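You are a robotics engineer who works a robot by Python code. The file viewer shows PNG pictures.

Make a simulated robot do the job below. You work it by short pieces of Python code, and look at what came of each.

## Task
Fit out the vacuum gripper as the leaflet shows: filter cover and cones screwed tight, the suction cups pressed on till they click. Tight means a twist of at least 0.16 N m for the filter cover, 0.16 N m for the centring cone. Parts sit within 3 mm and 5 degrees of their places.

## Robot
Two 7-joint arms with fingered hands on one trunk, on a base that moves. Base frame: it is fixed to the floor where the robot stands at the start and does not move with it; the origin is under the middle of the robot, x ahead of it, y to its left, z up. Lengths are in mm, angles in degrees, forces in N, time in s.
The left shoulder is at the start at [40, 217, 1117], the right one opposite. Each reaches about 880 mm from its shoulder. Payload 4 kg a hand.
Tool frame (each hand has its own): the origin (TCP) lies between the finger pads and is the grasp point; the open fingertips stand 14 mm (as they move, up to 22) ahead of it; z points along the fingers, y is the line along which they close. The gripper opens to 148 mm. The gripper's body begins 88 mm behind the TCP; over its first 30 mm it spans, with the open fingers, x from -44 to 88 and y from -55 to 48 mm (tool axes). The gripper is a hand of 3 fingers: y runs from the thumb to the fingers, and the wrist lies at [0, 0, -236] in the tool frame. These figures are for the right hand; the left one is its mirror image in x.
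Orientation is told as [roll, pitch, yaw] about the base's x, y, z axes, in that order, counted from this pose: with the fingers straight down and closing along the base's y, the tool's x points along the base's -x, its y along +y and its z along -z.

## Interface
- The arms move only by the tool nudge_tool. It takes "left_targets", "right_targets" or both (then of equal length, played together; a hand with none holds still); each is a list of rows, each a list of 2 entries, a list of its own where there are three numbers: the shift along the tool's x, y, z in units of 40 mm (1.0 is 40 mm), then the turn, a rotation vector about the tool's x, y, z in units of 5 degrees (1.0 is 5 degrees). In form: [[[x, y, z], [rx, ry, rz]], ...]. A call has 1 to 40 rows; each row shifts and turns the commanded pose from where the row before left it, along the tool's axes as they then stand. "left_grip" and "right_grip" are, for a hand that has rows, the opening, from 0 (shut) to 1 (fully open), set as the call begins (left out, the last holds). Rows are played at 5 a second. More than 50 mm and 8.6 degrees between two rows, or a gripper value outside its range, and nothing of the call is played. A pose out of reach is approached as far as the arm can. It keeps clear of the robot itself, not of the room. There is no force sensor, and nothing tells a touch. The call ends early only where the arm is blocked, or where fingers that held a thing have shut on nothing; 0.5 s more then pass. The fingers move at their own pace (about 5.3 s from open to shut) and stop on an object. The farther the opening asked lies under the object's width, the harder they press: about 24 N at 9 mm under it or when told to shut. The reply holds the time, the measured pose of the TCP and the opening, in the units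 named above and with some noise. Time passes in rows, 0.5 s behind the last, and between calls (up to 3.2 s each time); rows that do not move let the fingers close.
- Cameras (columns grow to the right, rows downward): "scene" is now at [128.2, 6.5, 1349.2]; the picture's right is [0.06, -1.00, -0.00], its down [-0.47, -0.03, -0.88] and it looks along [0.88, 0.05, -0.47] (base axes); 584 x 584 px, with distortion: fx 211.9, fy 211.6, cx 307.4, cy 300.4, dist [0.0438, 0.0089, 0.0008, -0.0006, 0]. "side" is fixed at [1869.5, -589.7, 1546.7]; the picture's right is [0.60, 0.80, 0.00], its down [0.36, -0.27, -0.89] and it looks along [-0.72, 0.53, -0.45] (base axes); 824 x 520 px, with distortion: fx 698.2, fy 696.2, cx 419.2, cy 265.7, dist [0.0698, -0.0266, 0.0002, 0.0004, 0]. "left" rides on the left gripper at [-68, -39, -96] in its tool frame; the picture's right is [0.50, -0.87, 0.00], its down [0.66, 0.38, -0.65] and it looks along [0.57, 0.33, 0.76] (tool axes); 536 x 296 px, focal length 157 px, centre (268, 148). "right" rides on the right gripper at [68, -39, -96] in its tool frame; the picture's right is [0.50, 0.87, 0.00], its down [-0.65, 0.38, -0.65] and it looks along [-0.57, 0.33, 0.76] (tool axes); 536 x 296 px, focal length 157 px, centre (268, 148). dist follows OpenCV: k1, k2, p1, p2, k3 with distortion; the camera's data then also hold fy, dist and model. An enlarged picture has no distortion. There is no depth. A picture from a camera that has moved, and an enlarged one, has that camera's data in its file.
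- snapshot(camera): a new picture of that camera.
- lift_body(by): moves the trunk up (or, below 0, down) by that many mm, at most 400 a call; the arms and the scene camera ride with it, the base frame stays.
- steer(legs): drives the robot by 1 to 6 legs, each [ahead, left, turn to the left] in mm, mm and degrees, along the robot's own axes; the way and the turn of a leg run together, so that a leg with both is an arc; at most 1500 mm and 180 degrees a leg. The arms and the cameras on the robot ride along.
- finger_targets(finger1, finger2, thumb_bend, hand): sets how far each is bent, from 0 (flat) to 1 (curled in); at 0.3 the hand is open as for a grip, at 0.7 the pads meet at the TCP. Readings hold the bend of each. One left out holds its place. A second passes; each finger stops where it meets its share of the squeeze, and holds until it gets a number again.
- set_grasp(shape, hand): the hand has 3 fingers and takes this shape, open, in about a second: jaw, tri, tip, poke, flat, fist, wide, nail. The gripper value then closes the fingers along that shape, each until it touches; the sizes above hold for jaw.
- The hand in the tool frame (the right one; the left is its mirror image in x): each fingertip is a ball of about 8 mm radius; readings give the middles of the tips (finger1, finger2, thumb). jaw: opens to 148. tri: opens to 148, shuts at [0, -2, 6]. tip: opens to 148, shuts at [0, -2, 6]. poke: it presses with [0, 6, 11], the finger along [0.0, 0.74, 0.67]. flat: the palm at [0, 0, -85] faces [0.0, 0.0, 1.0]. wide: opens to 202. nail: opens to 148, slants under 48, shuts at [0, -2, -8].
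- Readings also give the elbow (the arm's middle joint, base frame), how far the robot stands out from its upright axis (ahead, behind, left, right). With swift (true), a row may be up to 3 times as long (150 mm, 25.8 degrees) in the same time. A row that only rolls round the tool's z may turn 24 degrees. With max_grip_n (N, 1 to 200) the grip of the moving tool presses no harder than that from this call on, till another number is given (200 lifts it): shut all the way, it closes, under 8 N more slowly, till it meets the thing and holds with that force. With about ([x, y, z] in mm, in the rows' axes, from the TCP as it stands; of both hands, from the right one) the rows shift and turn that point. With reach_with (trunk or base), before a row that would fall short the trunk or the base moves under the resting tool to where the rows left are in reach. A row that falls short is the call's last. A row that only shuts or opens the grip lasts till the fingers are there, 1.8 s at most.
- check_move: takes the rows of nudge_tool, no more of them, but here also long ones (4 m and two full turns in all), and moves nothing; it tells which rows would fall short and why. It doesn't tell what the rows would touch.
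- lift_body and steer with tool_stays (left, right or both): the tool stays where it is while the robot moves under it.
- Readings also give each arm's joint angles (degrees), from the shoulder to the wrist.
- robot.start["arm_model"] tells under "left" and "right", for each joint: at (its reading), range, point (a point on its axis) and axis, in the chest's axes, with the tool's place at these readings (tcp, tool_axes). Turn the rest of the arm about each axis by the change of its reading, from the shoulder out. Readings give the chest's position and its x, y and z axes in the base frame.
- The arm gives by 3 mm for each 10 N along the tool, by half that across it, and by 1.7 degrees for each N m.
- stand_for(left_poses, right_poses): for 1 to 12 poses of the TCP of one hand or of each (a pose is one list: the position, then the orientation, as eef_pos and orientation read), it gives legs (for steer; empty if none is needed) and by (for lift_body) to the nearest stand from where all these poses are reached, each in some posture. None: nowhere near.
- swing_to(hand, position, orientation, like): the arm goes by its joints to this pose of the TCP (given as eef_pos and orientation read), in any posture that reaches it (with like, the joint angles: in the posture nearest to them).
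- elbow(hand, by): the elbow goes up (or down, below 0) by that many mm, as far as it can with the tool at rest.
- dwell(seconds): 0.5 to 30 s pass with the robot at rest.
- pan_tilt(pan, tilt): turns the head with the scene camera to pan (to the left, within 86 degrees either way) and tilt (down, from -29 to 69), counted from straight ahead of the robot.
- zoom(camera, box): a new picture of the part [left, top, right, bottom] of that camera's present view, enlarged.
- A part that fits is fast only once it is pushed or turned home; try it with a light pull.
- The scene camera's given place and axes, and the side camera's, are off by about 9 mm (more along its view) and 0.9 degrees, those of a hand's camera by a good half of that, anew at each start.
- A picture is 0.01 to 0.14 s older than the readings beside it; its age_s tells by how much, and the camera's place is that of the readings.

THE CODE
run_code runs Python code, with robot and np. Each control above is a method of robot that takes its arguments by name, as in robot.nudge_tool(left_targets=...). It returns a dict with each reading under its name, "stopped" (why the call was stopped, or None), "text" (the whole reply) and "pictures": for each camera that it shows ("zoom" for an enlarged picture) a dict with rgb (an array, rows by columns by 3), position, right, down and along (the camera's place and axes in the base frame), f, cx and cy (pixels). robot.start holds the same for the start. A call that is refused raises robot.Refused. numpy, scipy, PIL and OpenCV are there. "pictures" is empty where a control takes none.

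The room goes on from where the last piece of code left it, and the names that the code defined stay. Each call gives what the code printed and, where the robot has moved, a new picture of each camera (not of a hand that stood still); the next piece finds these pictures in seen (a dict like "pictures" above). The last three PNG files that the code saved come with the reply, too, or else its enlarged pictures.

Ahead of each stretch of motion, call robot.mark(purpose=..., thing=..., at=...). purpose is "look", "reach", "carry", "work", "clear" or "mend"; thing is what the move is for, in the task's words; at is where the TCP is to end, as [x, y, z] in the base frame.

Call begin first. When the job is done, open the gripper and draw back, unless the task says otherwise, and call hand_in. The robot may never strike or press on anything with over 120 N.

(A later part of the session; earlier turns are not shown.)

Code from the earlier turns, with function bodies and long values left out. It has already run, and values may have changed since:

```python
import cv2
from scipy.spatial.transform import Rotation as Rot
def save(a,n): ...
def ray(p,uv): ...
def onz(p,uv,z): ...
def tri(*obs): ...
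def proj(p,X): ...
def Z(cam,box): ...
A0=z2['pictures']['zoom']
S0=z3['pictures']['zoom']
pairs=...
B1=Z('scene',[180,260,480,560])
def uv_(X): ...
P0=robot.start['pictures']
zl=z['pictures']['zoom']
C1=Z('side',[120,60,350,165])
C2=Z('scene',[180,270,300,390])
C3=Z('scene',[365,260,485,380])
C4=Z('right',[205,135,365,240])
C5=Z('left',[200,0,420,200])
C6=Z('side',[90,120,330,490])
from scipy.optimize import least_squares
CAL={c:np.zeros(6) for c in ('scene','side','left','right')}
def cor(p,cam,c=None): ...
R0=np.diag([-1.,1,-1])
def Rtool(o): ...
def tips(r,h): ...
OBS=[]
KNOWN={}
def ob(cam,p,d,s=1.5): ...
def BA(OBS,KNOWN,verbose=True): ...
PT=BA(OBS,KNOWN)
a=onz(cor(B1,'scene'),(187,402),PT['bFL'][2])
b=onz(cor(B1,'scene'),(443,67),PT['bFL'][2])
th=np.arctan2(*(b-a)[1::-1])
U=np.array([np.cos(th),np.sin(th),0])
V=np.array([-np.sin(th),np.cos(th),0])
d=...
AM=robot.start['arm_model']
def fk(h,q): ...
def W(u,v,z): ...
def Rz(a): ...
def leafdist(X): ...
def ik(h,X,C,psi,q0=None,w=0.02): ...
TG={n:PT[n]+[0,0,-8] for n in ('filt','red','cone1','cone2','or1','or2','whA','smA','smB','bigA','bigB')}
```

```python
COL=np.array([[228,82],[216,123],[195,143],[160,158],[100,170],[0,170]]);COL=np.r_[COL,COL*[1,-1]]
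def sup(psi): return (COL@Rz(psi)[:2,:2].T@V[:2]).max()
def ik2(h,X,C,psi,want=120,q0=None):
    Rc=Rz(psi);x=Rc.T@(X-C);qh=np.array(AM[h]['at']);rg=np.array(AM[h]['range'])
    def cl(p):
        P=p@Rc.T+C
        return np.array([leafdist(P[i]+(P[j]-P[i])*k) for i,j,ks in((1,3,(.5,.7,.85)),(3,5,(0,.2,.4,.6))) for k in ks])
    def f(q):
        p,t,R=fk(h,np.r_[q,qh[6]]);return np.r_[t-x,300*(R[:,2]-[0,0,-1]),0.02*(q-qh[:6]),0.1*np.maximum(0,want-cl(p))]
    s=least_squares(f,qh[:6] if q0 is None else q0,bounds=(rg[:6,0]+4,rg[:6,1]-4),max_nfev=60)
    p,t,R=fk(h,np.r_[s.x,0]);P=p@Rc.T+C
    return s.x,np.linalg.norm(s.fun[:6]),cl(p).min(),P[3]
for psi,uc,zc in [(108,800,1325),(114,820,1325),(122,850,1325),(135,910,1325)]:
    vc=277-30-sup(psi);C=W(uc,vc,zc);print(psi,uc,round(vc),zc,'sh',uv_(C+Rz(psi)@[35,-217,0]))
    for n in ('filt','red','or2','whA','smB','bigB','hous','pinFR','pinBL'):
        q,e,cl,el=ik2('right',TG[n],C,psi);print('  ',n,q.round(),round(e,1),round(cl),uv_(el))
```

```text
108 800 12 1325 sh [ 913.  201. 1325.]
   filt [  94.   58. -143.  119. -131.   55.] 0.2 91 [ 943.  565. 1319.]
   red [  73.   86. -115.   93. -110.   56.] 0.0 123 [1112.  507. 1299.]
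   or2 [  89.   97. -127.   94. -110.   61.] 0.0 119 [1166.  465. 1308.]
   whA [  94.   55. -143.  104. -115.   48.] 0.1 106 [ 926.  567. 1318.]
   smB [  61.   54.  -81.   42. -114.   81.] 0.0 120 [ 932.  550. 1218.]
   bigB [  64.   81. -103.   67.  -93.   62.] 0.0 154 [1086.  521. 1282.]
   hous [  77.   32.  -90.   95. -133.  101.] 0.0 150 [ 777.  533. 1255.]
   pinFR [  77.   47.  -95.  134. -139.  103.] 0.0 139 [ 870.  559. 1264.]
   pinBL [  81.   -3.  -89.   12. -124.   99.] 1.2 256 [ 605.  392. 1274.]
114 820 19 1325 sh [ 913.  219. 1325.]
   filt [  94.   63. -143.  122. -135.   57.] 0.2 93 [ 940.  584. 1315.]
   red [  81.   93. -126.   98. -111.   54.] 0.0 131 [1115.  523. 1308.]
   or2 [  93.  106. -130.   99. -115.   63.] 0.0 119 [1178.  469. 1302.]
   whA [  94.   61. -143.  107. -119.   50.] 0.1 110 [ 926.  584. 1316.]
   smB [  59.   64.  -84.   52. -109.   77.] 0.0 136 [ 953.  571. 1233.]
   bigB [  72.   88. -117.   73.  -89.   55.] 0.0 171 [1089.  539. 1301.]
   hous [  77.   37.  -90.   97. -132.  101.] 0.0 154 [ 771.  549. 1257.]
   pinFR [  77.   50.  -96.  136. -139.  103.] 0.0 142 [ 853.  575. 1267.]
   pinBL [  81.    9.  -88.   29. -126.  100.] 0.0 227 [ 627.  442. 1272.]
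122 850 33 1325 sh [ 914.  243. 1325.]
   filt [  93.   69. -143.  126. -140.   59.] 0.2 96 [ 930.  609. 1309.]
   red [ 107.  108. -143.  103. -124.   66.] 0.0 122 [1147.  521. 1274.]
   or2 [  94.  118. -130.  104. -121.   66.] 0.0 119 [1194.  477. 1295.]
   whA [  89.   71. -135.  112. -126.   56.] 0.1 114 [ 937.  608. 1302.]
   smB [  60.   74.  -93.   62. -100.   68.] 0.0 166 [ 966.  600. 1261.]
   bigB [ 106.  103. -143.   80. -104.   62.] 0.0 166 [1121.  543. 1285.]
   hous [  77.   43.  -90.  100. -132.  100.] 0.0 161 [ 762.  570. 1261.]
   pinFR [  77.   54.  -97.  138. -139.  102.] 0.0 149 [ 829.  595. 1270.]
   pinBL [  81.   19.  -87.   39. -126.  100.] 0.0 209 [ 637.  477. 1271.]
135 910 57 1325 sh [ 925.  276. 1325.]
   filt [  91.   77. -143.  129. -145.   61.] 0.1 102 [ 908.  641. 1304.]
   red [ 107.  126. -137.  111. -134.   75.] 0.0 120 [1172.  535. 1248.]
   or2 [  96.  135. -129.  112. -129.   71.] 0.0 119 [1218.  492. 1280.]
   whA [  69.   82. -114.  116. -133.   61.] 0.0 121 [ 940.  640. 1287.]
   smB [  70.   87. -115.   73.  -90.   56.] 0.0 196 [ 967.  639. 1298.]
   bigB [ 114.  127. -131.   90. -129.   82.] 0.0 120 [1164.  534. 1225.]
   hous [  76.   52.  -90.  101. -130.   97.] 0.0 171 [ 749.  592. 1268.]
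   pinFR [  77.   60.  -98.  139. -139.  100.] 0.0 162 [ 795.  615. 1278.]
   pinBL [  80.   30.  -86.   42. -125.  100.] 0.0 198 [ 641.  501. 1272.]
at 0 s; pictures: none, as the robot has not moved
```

```python
def leg_to(cur,goal,frac=1.0):
    t=np.radians(goal[2]-cur[2]);d=Rz(cur[2])[:2,:2].T@(np.array(goal[:2])-cur[:2])
    Vm=np.array([[np.sin(t),-(1-np.cos(t))],[1-np.cos(t),np.sin(t)]])/t if abs(t)>1e-4 else np.eye(2)
    a=np.linalg.solve(Vm,d);return [float(a[0]*frac),float(a[1]*frac),float(np.degrees(t)*frac)]
GOAL=np.r_[W(792,3,0)[:2],114]
hand_end=np.r_[GOAL[:2],0]+Rz(114)@[427,-139,1335]
robot.mark(purpose='reach',thing='filter',at=hand_end.round().tolist())
r=robot.lift_body(by=205);print(r['stopped'],r['chest position'])
r=robot.pan_tilt(pan=-45,tilt=52)
lg=leg_to(np.array(r['robot x, y, heading']),GOAL,0.7);print(lg)
r=robot.steer(legs=[lg]);print(r['text']);print(uv_(np.array(r['robot x, y, heading'])))
```

```text
None [5.2, 0.3, 1321.1]
[11.391962656779034, -655.2924081742592, 79.59]
time: 9.0
left_eef_pos: [306.7, -18.9, 1311.0]
left_orientation: [-0.2, 0.1, 80.4]
left_gripper_width: 147.7
left_shape: jaw
left_bend: [0.3, 0.3, 0.3]
left_fingertips: [[-70.5, 40.8, 5.3], [70.8, 40.9, 5.5], [-0.3, -82.3, 5.8]]
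left_joint angles: [119.9, 37.5, -88.1, 106.0, -106.8, 127.7, -63.5]
left_elbow: [47.2, -91.1, 1475.1]
right_eef_pos: [609.5, -60.7, 1332.6]
right_orientation: [-0.1, 0.1, 80.3]
right_gripper_width: 148.2
right_shape: jaw
right_bend: [0.3, 0.3, 0.3]
right_fingertips: [[71.1, 40.4, 5.8], [-71.0, 41.3, 6.0], [0.1, -81.8, 6.2]]
right_joint angles: [116.9, 31.4, -81.0, 99.8, -114.3, 137.3, 112.5]
right_elbow: [837.4, -203.6, 1474.8]
trunk travel left (down, up): [-492.0, 14.0]
robot x, y, heading: [399.0, -462.3, 80.2]
stands out: [516.0, 276.0, 481.0, 448.0]
chest position: [401.2, -455.6, 1320.3]
chest axes: [[0.1696, 0.9855, -0.0044], [-0.9855, 0.1696, -0.0014], [-0.0006, 0.0046, 1.0]]
head pan, tilt: [-45.0, 52.1]
cut short: leg 1
[ 583. -182.   80.]
at 9 s; pictures: scene, right, left, side
```

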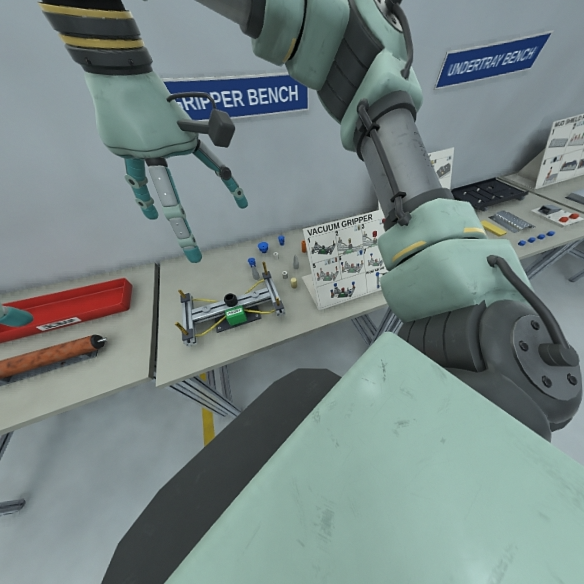

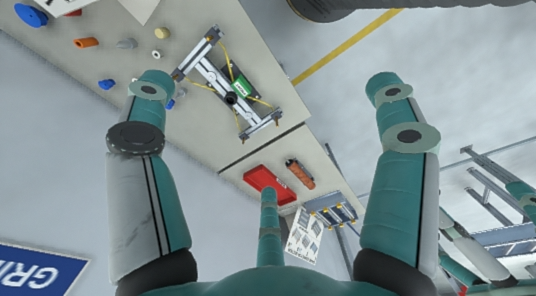

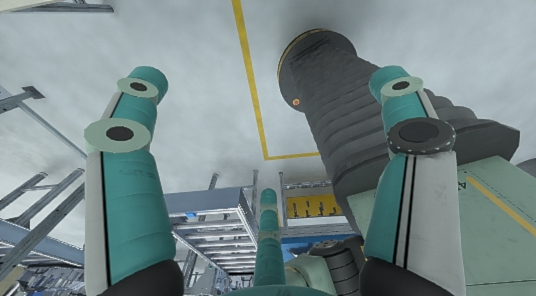

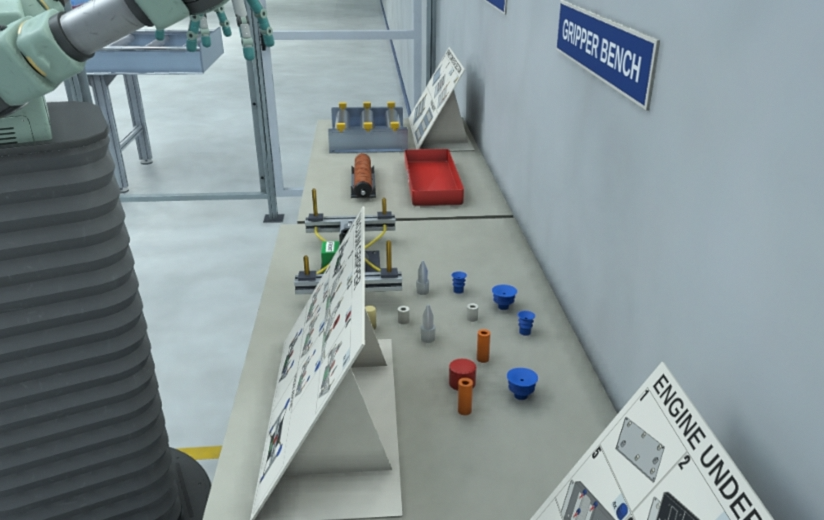

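```python
print(r['stopped'])
R1=r
D1=Z('scene',[298,208,398,312])
D2=Z('scene',[170,230,310,350])
D3=Z('right',[160,10,300,150])
D4=Z('right',[0,0,190,110])
sc=cor(seen['scene'],'scene');print(sc['position'],seen['scene']['position'])
cur=np.array(r['robot x, y, heading'])
im=seen['scene']['rgb'].copy()
for G,col in ((GOAL,(255,0,0)),):
  for n in TG:
    X=Rz(G[2]).T@(PT[n]-np.r_[G[:2],0]);X=Rz(cur[2])@X+np.r_[cur[:2],0]
    p=proj(sc,X);cv2.circle(im,tuple(p.round().astype(int).tolist()),2,col,-1)
save(im,'a.png');save(cv2.resize(D1['rgb'],None,fx=2,fy=2,interpolation=cv2.INTER_CUBIC),'b.png');save(cv2.resize(D2['rgb'],None,fx=2,fy=2,interpolation=cv2.INTER_CUBIC),'c.png')
```

```text
None
[ 464.58098675 -380.33026426 1517.10437689] [ 472.9 -387.7 1514.5]
at 9 s; pictures: a.png, b.png, c.png
```

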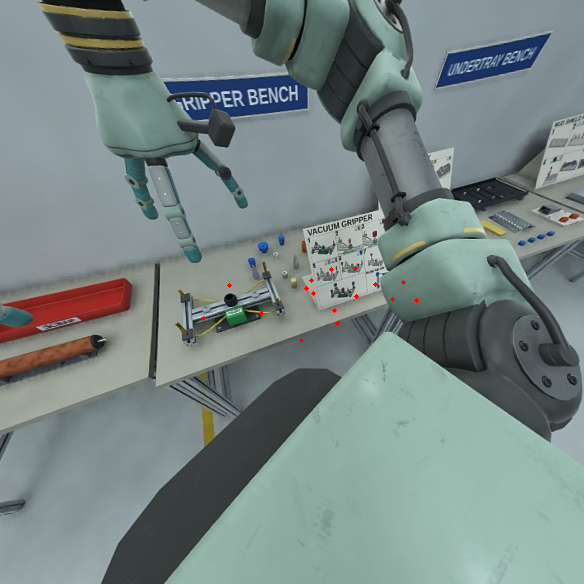

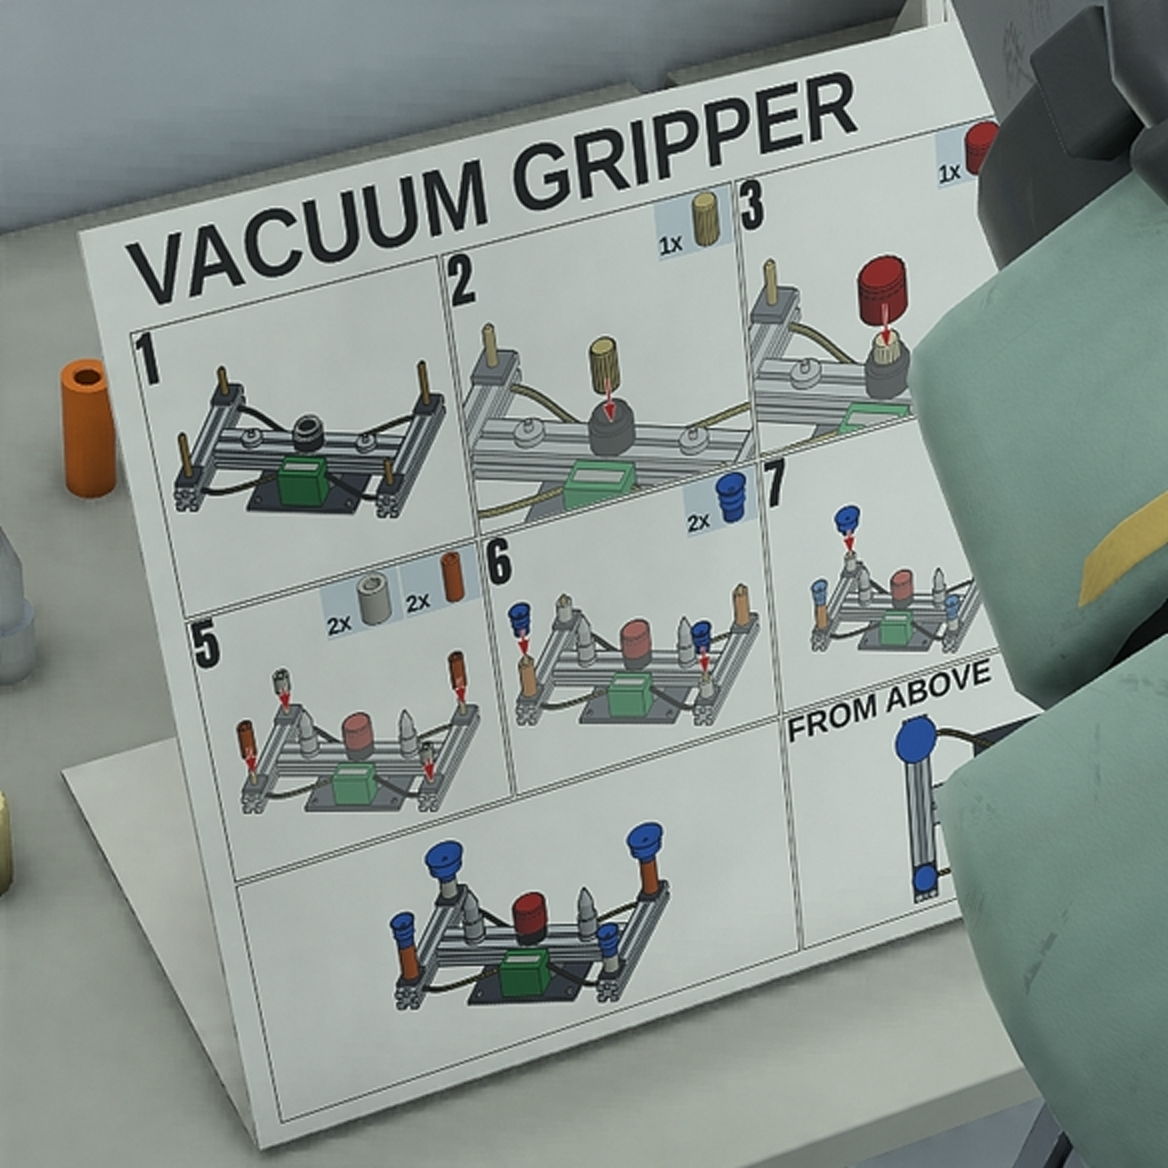

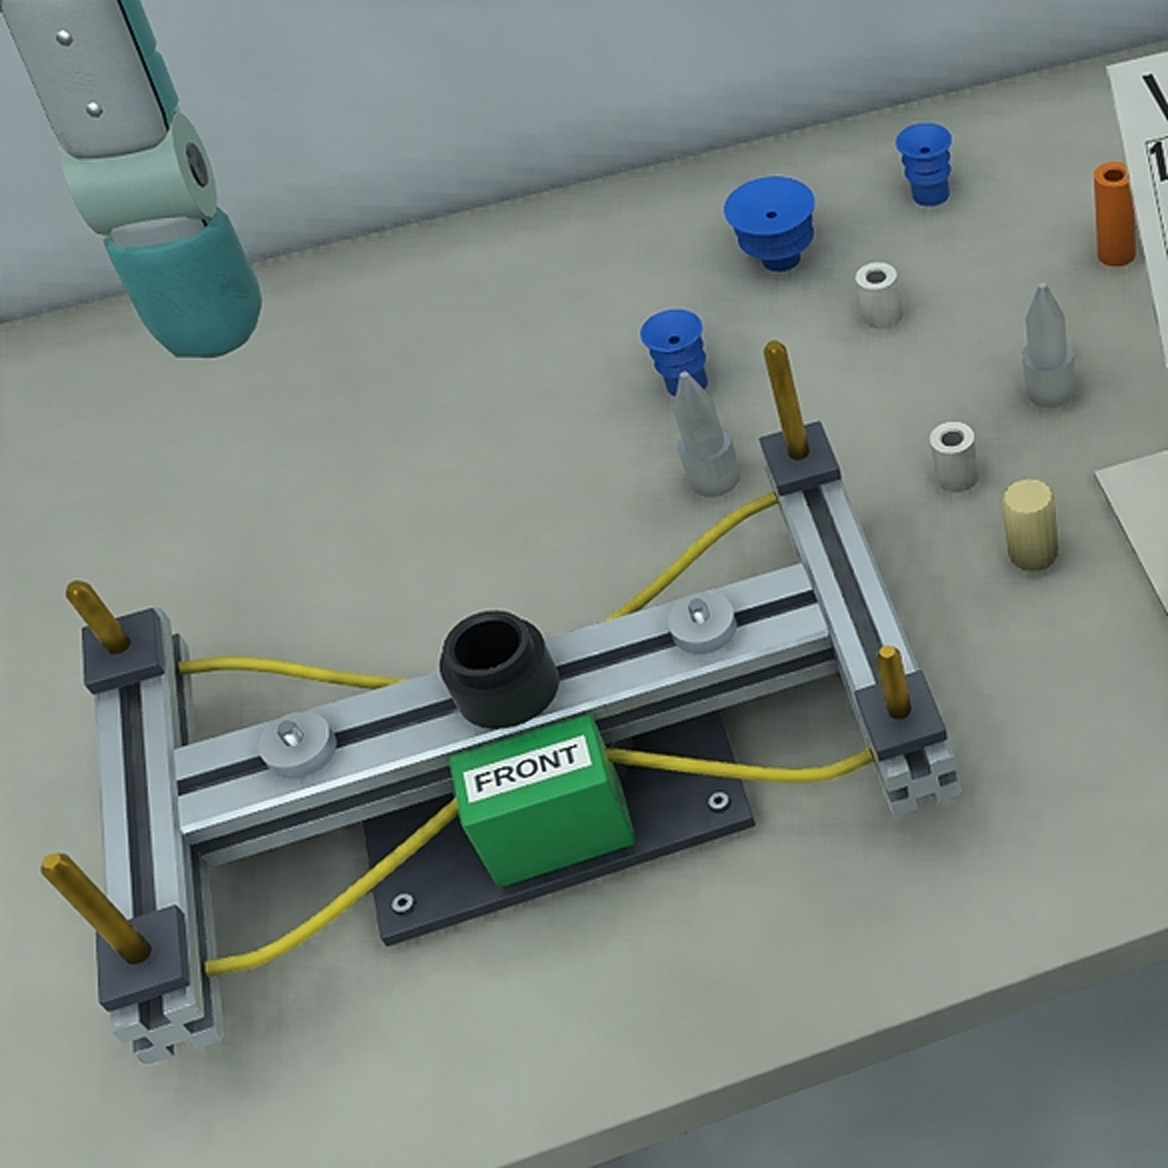

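```python
d2=dict(pinFL=(53,860),pinBL=(76,587),pinBR=(775,346),pinFR=(888,652),cone1=(684,374),cone2=(1042,285),whA=(952,438),whB=(876,277),filt=(1028,497),bigA=(770,206),smA=(672,331),smB=(924,141),or1=(1113,174),hous=(489,644),studL=(289,729))
d2={k:((v[0]+.5)/2-.5,(v[1]+.5)/2-.5) for k,v in d2.items()}
for k,v in d2.items(): print(k,(proj(cor(D2,'scene'),PT[k])-v).round(1))
def show(p,cam,pts,name,s=2,col=(255,0,0)):
    im=cv2.resize(p['rgb'],None,fx=s,fy=s,interpolation=cv2.INTER_CUBIC);q=cor(p,cam)
    for X in pts:
        a=(proj(q,X)+.5)*s-.5
        if abs(a).max()<5000: cv2.drawMarker(im,tuple(a.round().astype(int).tolist()),col,cv2.MARKER_CROSS,9,1)
    save(im,name)
show(D3,'right',PT.values(),'a.png');show(D4,'right',PT.values(),'b.png')
D5=Z('side',[130,0,300,105]);show(D5,'side',list(tips(R1,'right'))+list(tips(R1,'left')),'c.png',1)
```

```text
pinFL [-0.5  1. ]
pinBL [0.1 0.4]
pinBR [1.7 0.6]
pinFR [0.4 1. ]
cone1 [2.  0.9]
cone2 [ 3.1 -0. ]
whA [0.7 0.5]
whB [ 0.2 -0.2]
filt [ 1.4 -0. ]
bigA [0.2 0.1]
smA [ 1.  -0.7]
smB [ 1.4 -0.6]
or1 [ 2. -0.]
hous [-4.4  2.6]
studL [0.3 0.9]
at 9 s; pictures: a.png, b.png, c.png
```

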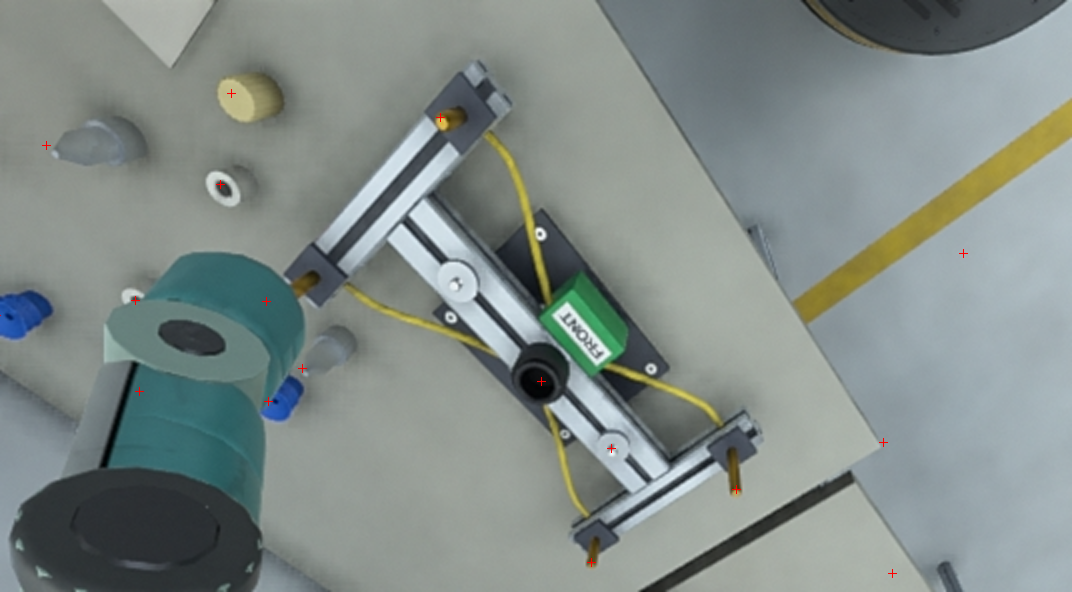

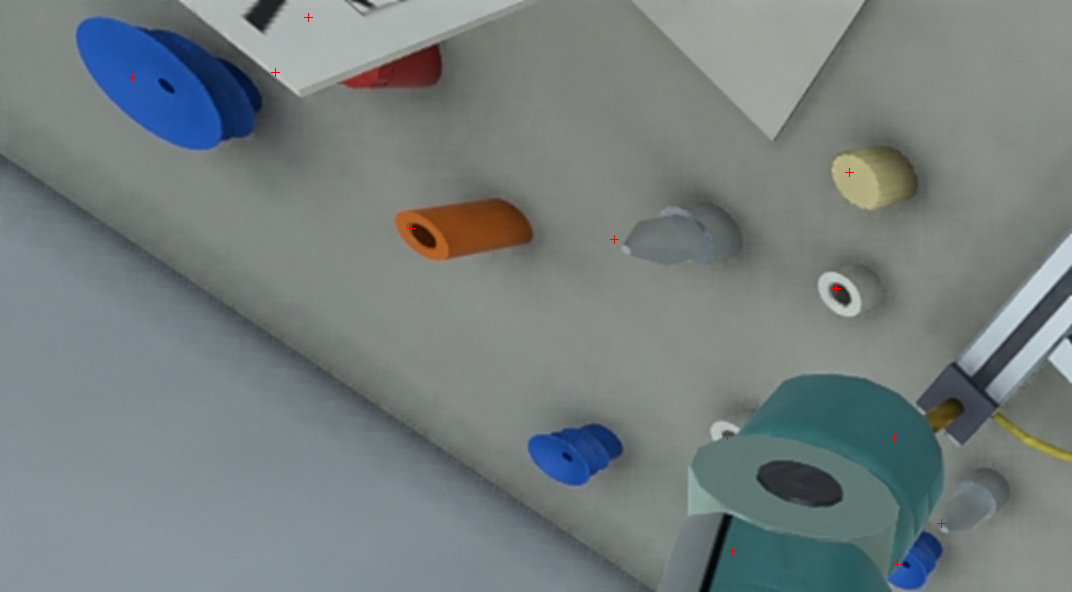

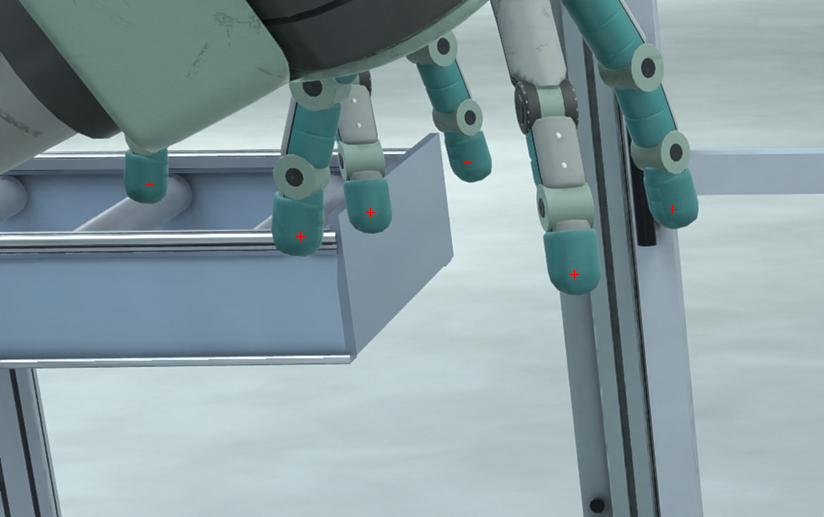

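```python
def h2(d,s=2): return {k:((v[0]+.5)/s-.5,(v[1]+.5)/s-.5) for k,v in d.items()}
ob('scene',D2,d2,1.0);ob('scene',D2,h2(dict(studR=(697,606))),1.0);ob('scene',A0,dict(studR=(373,232)))
ob('right',D3,h2(dict(pinFR=(442,122),pinFL=(736,490),pinBL=(591,562),cone2=(54,154),whA=(223,189),filt=(236,98),hous=(541,383),studR=(454,285),studL=(612,451),cone1=(305,373))),1.0)
ob('right',D4,h2(dict(or1=(422,235),cone2=(626,248),smB=(559,459),whA=(840,294),filt=(859,180),bigB=(149,83))),1.0)
ob('side',D5,dict(r1t0=(298,235),r1t1=(672,208),r1t2=(573,272),l1t2=(470,164),l1t0=(368,214),l1t1=(146,185)),2)
for h in ('left','right'):
    for i,X in enumerate(tips(R1,h)): KNOWN[h[0]+'1t%d'%i]=(X,1.2);print(h,i,proj(cor(D5,'side'),X).round())
PT=BA(OBS,KNOWN)
for n in PT:
    if n not in KNOWN: print(n,PT[n].round(1),uv_(PT[n]))
lg=leg_to(cur,GOAL);print(lg)
r=robot.steer(legs=[lg]);print(r['stopped']);print(r['text']);print(uv_(np.array(r['robot x, y, heading'])))
```

```text
left 0 [467. 162.]
left 1 [149. 184.]
left 2 [370. 212.]
right 0 [300. 236.]
right 1 [672. 209.]
right 2 [574. 274.]
scene [-10.61  -0.87  -3.56  -0.33  -1.08   0.21]
side [ 1.07  1.28  9.66  0.08 -0.03  0.15]
left [-0.59  0.34  0.55 -0.03 -0.04 -0.01]
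right [-1.97  2.87 -0.27 -0.06  0.23  0.05]
res right red [0.4 2.5]
res scene lTR [3.7 1.3]
res side lTR [ 4.5 -1.4]
res right hous [-1.7 -0.4]
res side l1t2 [-3.7  4.7]
res side l1t0 [ 4.  -5.7]
bFL [352.9 106.2 850.2] [244. 277. 850.]
bigA [996.8 268.9 887.2] [704. 755. 887.]
bigB [1224.3   94.2  888.9] [990. 727. 889.]
cone1 [850.4 179.  922. ] [627. 601. 922.]
cone2 [1000.5   78.1  921.3] [808. 595. 921.]
filt [903.4  14.4 890.8] [759. 489. 891.]
hous [675.3 113.5 941.5] [513. 453. 941.]
lBL [ 864.9 -139.7  850.3] [808. 338. 850.]
lTL [ 942.   -13.8 1113.2] [ 807.  486. 1113.]
lTR [1323.8 -252.6 1106.1] [1257.  485. 1106.]
or1 [1109.5  115.   904.7] [881. 684. 905.]
or2 [1200.2   -3.4  905.3] [1021.  631.  905.]
pinBL [592.5 261.2 958.3] [365. 535. 958.]
pinBR [845.2 100.4 984.6] [665. 532. 985.]
pinFL [506.7 126.7 985.7] [363. 375. 986.]
pinFR [758.9 -33.7 957.6] [662. 372. 958.]
red [1141.3   40.7  883.1] [948. 637. 883.]
smA [892.3 240.1 887.8] [631. 675. 888.]
smB [1090.3  236.   887.8] [801. 776. 888.]
studL [604.5 159.7 926. ] [429. 455. 926.]
studR [747.1  68.2 926.9] [598. 453. 927.]
whA [922.9  78.9 877.4] [742. 554. 877.]
whB [993.  190.  877.9] [743. 686. 878.]
[12.278216110985314, -282.7662546786405, 33.8]
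None
time: 11.2
left_eef_pos: [336.5, -104.5, 1309.6]
left_orientation: [-0.2, 0.1, 114.6]
left_gripper_width: 147.7
left_shape: jaw
left_bend: [0.3, 0.3, 0.3]
left_fingertips: [[-70.5, 40.8, 5.3], [70.8, 40.9, 5.5], [-0.3, -82.3, 5.8]]
left_joint angles: [119.9, 37.5, -88.1, 106.1, -106.8, 127.7, -63.5]
left_elbow: [161.4, -309.3, 1475.4]
right_eef_pos: [608.5, 31.8, 1333.6]
right_orientation: [-0.2, 0.1, 114.6]
right_gripper_width: 148.2
right_shape: jaw
right_bend: [0.3, 0.3, 0.3]
right_fingertips: [[71.1, 40.4, 5.8], [-71.0, 41.3, 6.0], [0.1, -81.8, 6.2]]
right_joint angles: [116.9, 31.4, -81.0, 99.8, -114.3, 137.3, 112.5]
right_elbow: [875.3, 43.0, 1475.2]
trunk travel left (down, up): [-492.0, 14.0]
robot x, y, heading: [664.7, -412.4, 114.7]
stands out: [515.0, 276.0, 483.0, 446.0]
chest position: [661.8, -411.4, 1320.4]
chest axes: [[-0.4176, 0.9086, -0.0043], [-0.9086, -0.4176, -0.0029], [-0.0044, 0.0027, 1.0]]
head pan, tilt: [-45.0, 52.1]
[782.   1. 115.]
at 11 s; pictures: scene, right, left, side
```

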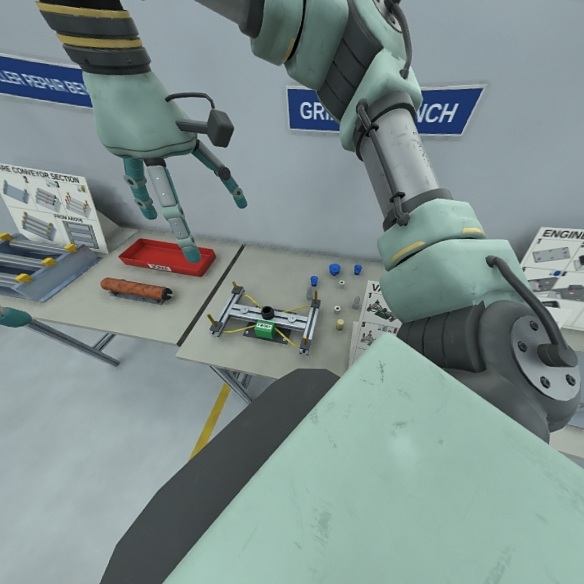

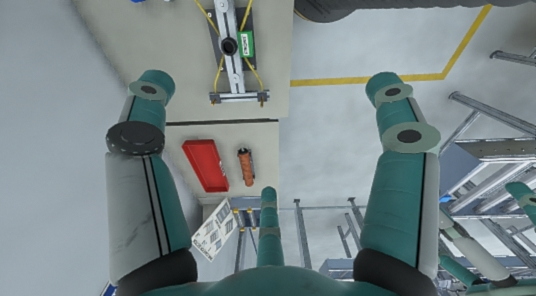

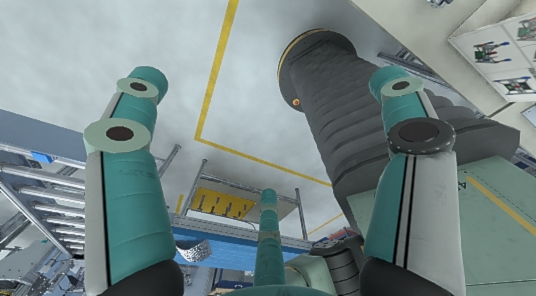

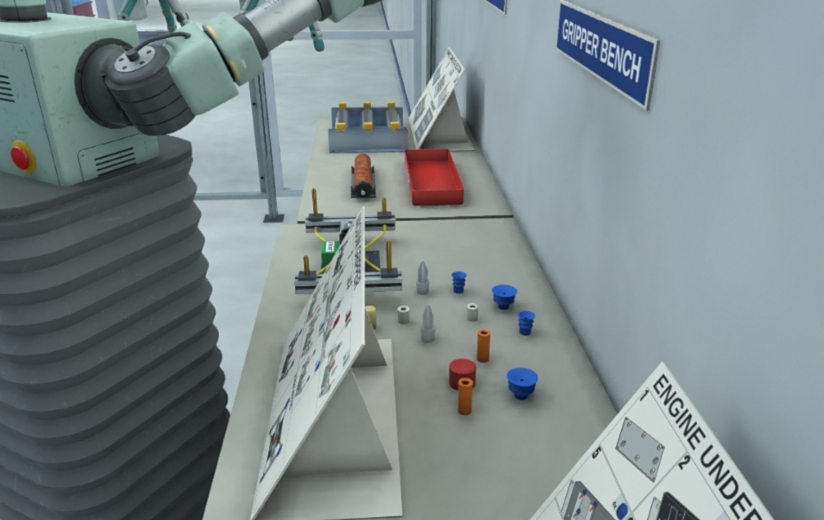

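```python
R2=r
OBS=[o for o in OBS if o[2] not in('l1t2','l1t0')]
E1=Z('side',[360,255,470,350]);E2=Z('side',[440,262,550,345]);E3=Z('side',[435,322,550,420])
for i,e in enumerate((E1,E2,E3)):
    print(e['f'],e['cx'],e['cy'],e['rgb'].shape);show(e,'side',[],'e%d.png'%i,2)
```

```text
3794.9 434.7 58.4 (517, 824, 3)
4346.0 -58.8 22.7 (517, 824, 3)
3690.5 25.8 -297.6 (517, 824, 3)
at 11 s; pictures: e0.png, e1.png, e2.png
```

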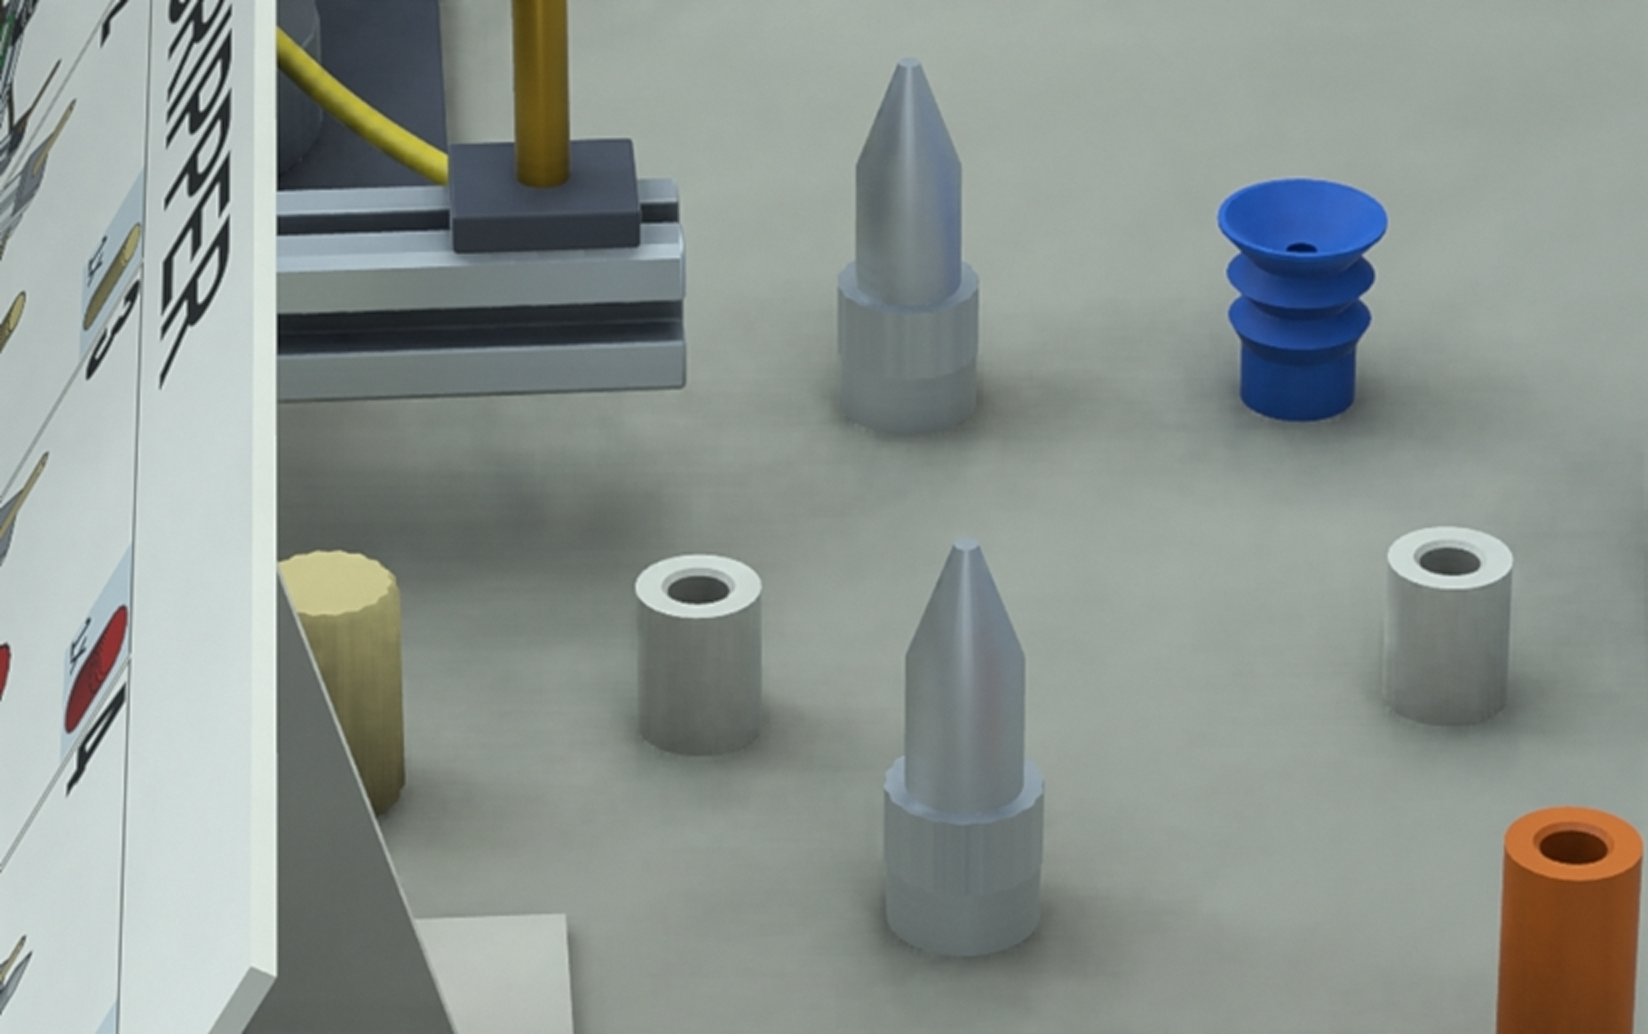

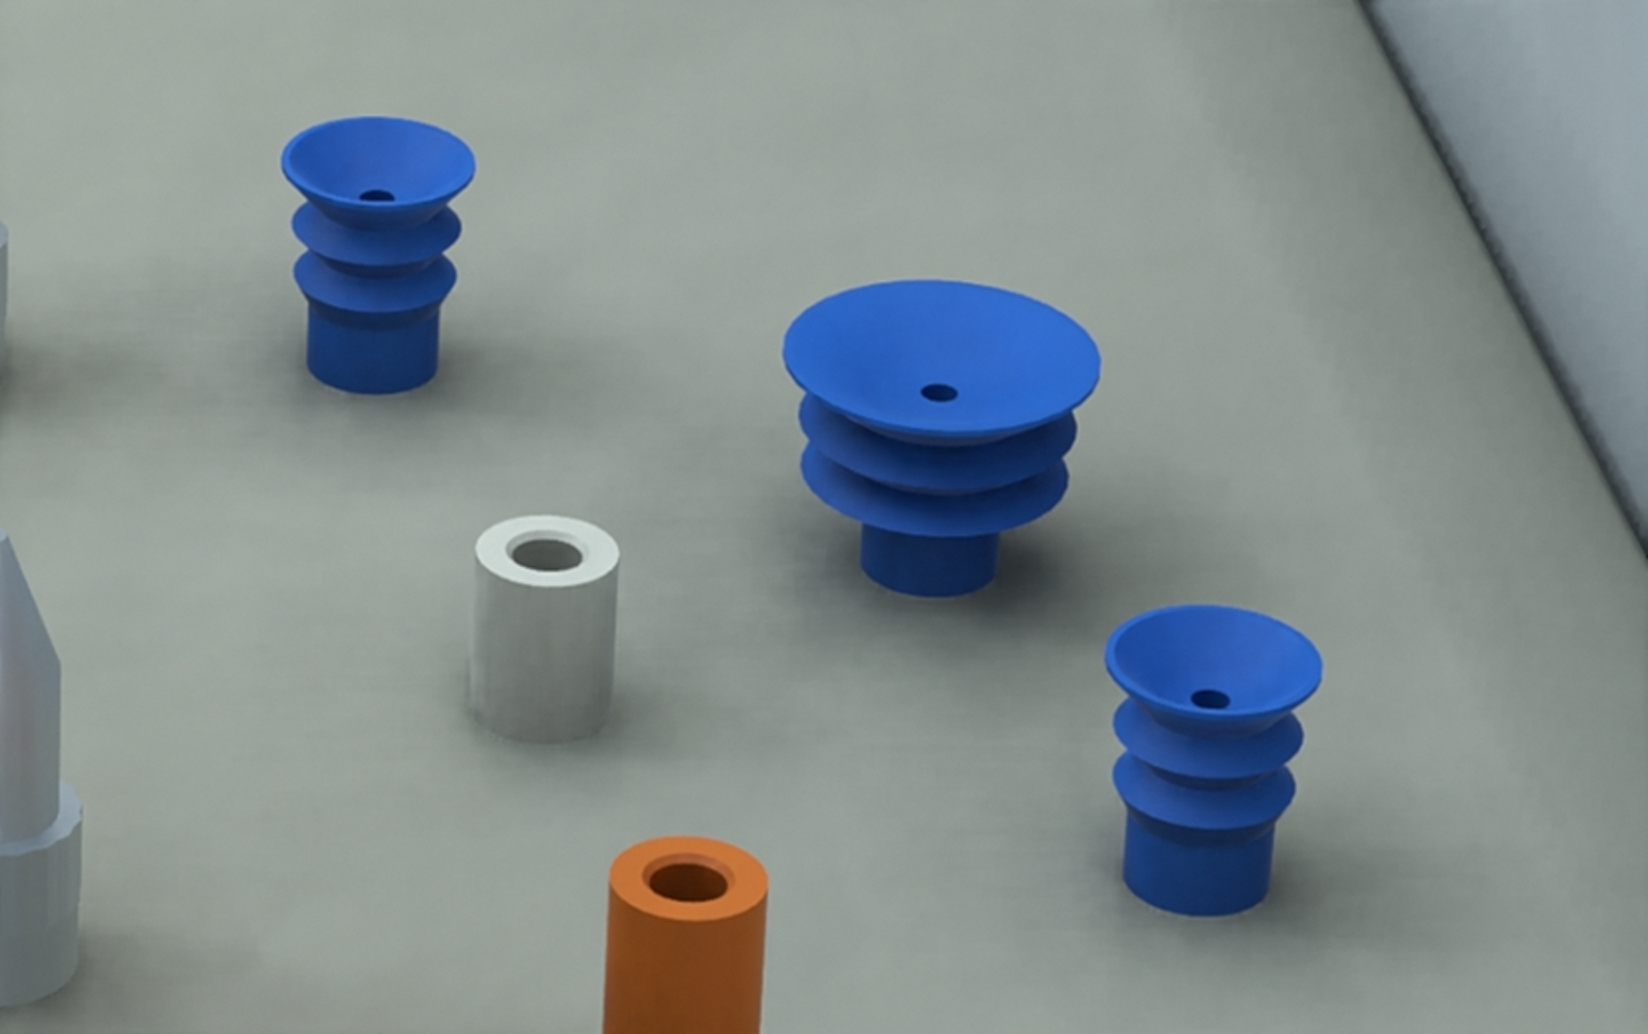

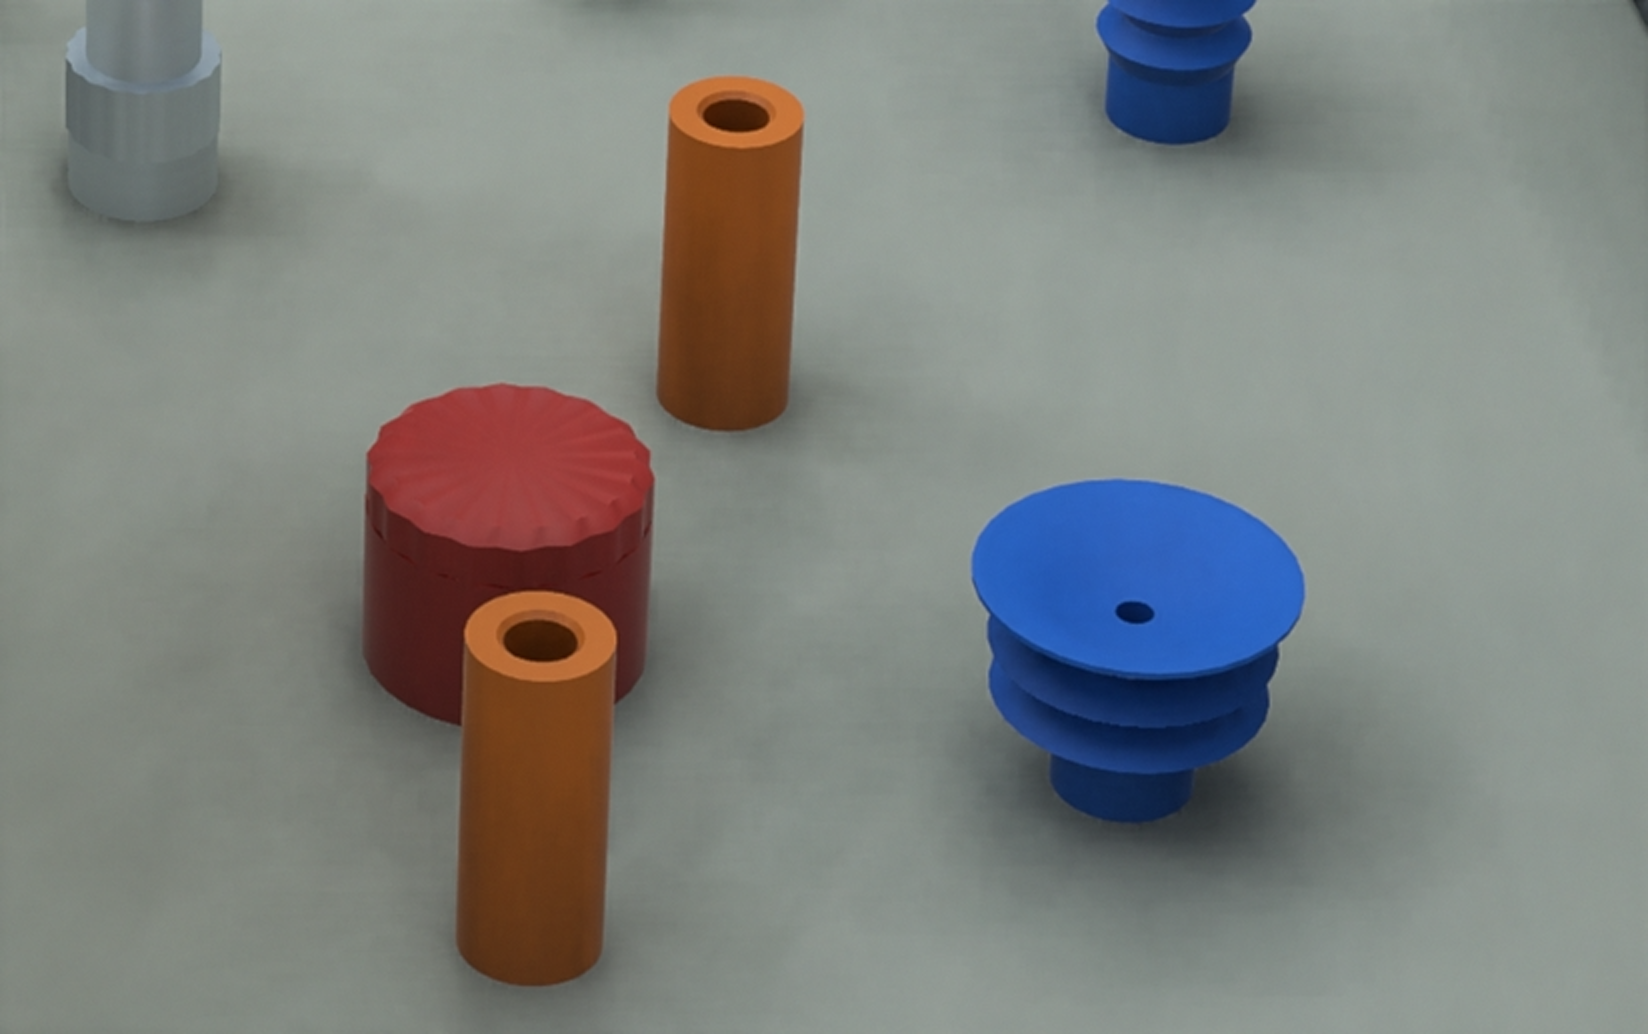

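```python
E4=Z('side',[285,182,410,297]);E5=Z('scene',[200,268,298,366]);E6=Z('scene',[268,258,366,356])
for i,(e,c) in enumerate(((E4,'side'),(E5,'scene'),(E6,'scene'))):
    print(e['f'],e['cx'],e['cy'],e['rgb'].shape);show(e,c,[],'e%d.png'%i,2)
E7=Z('right',[190,0,290,56]);E8=Z('right',[190,56,290,112])
```

```text
3134.2 733.0 376.3 (517, 824, 3)
1266.3 636.8 193.4 (584, 584, 3)
1264.2 234.9 252.8 (584, 584, 3)
at 11 s; pictures: e0.png, e1.png, e2.png
```

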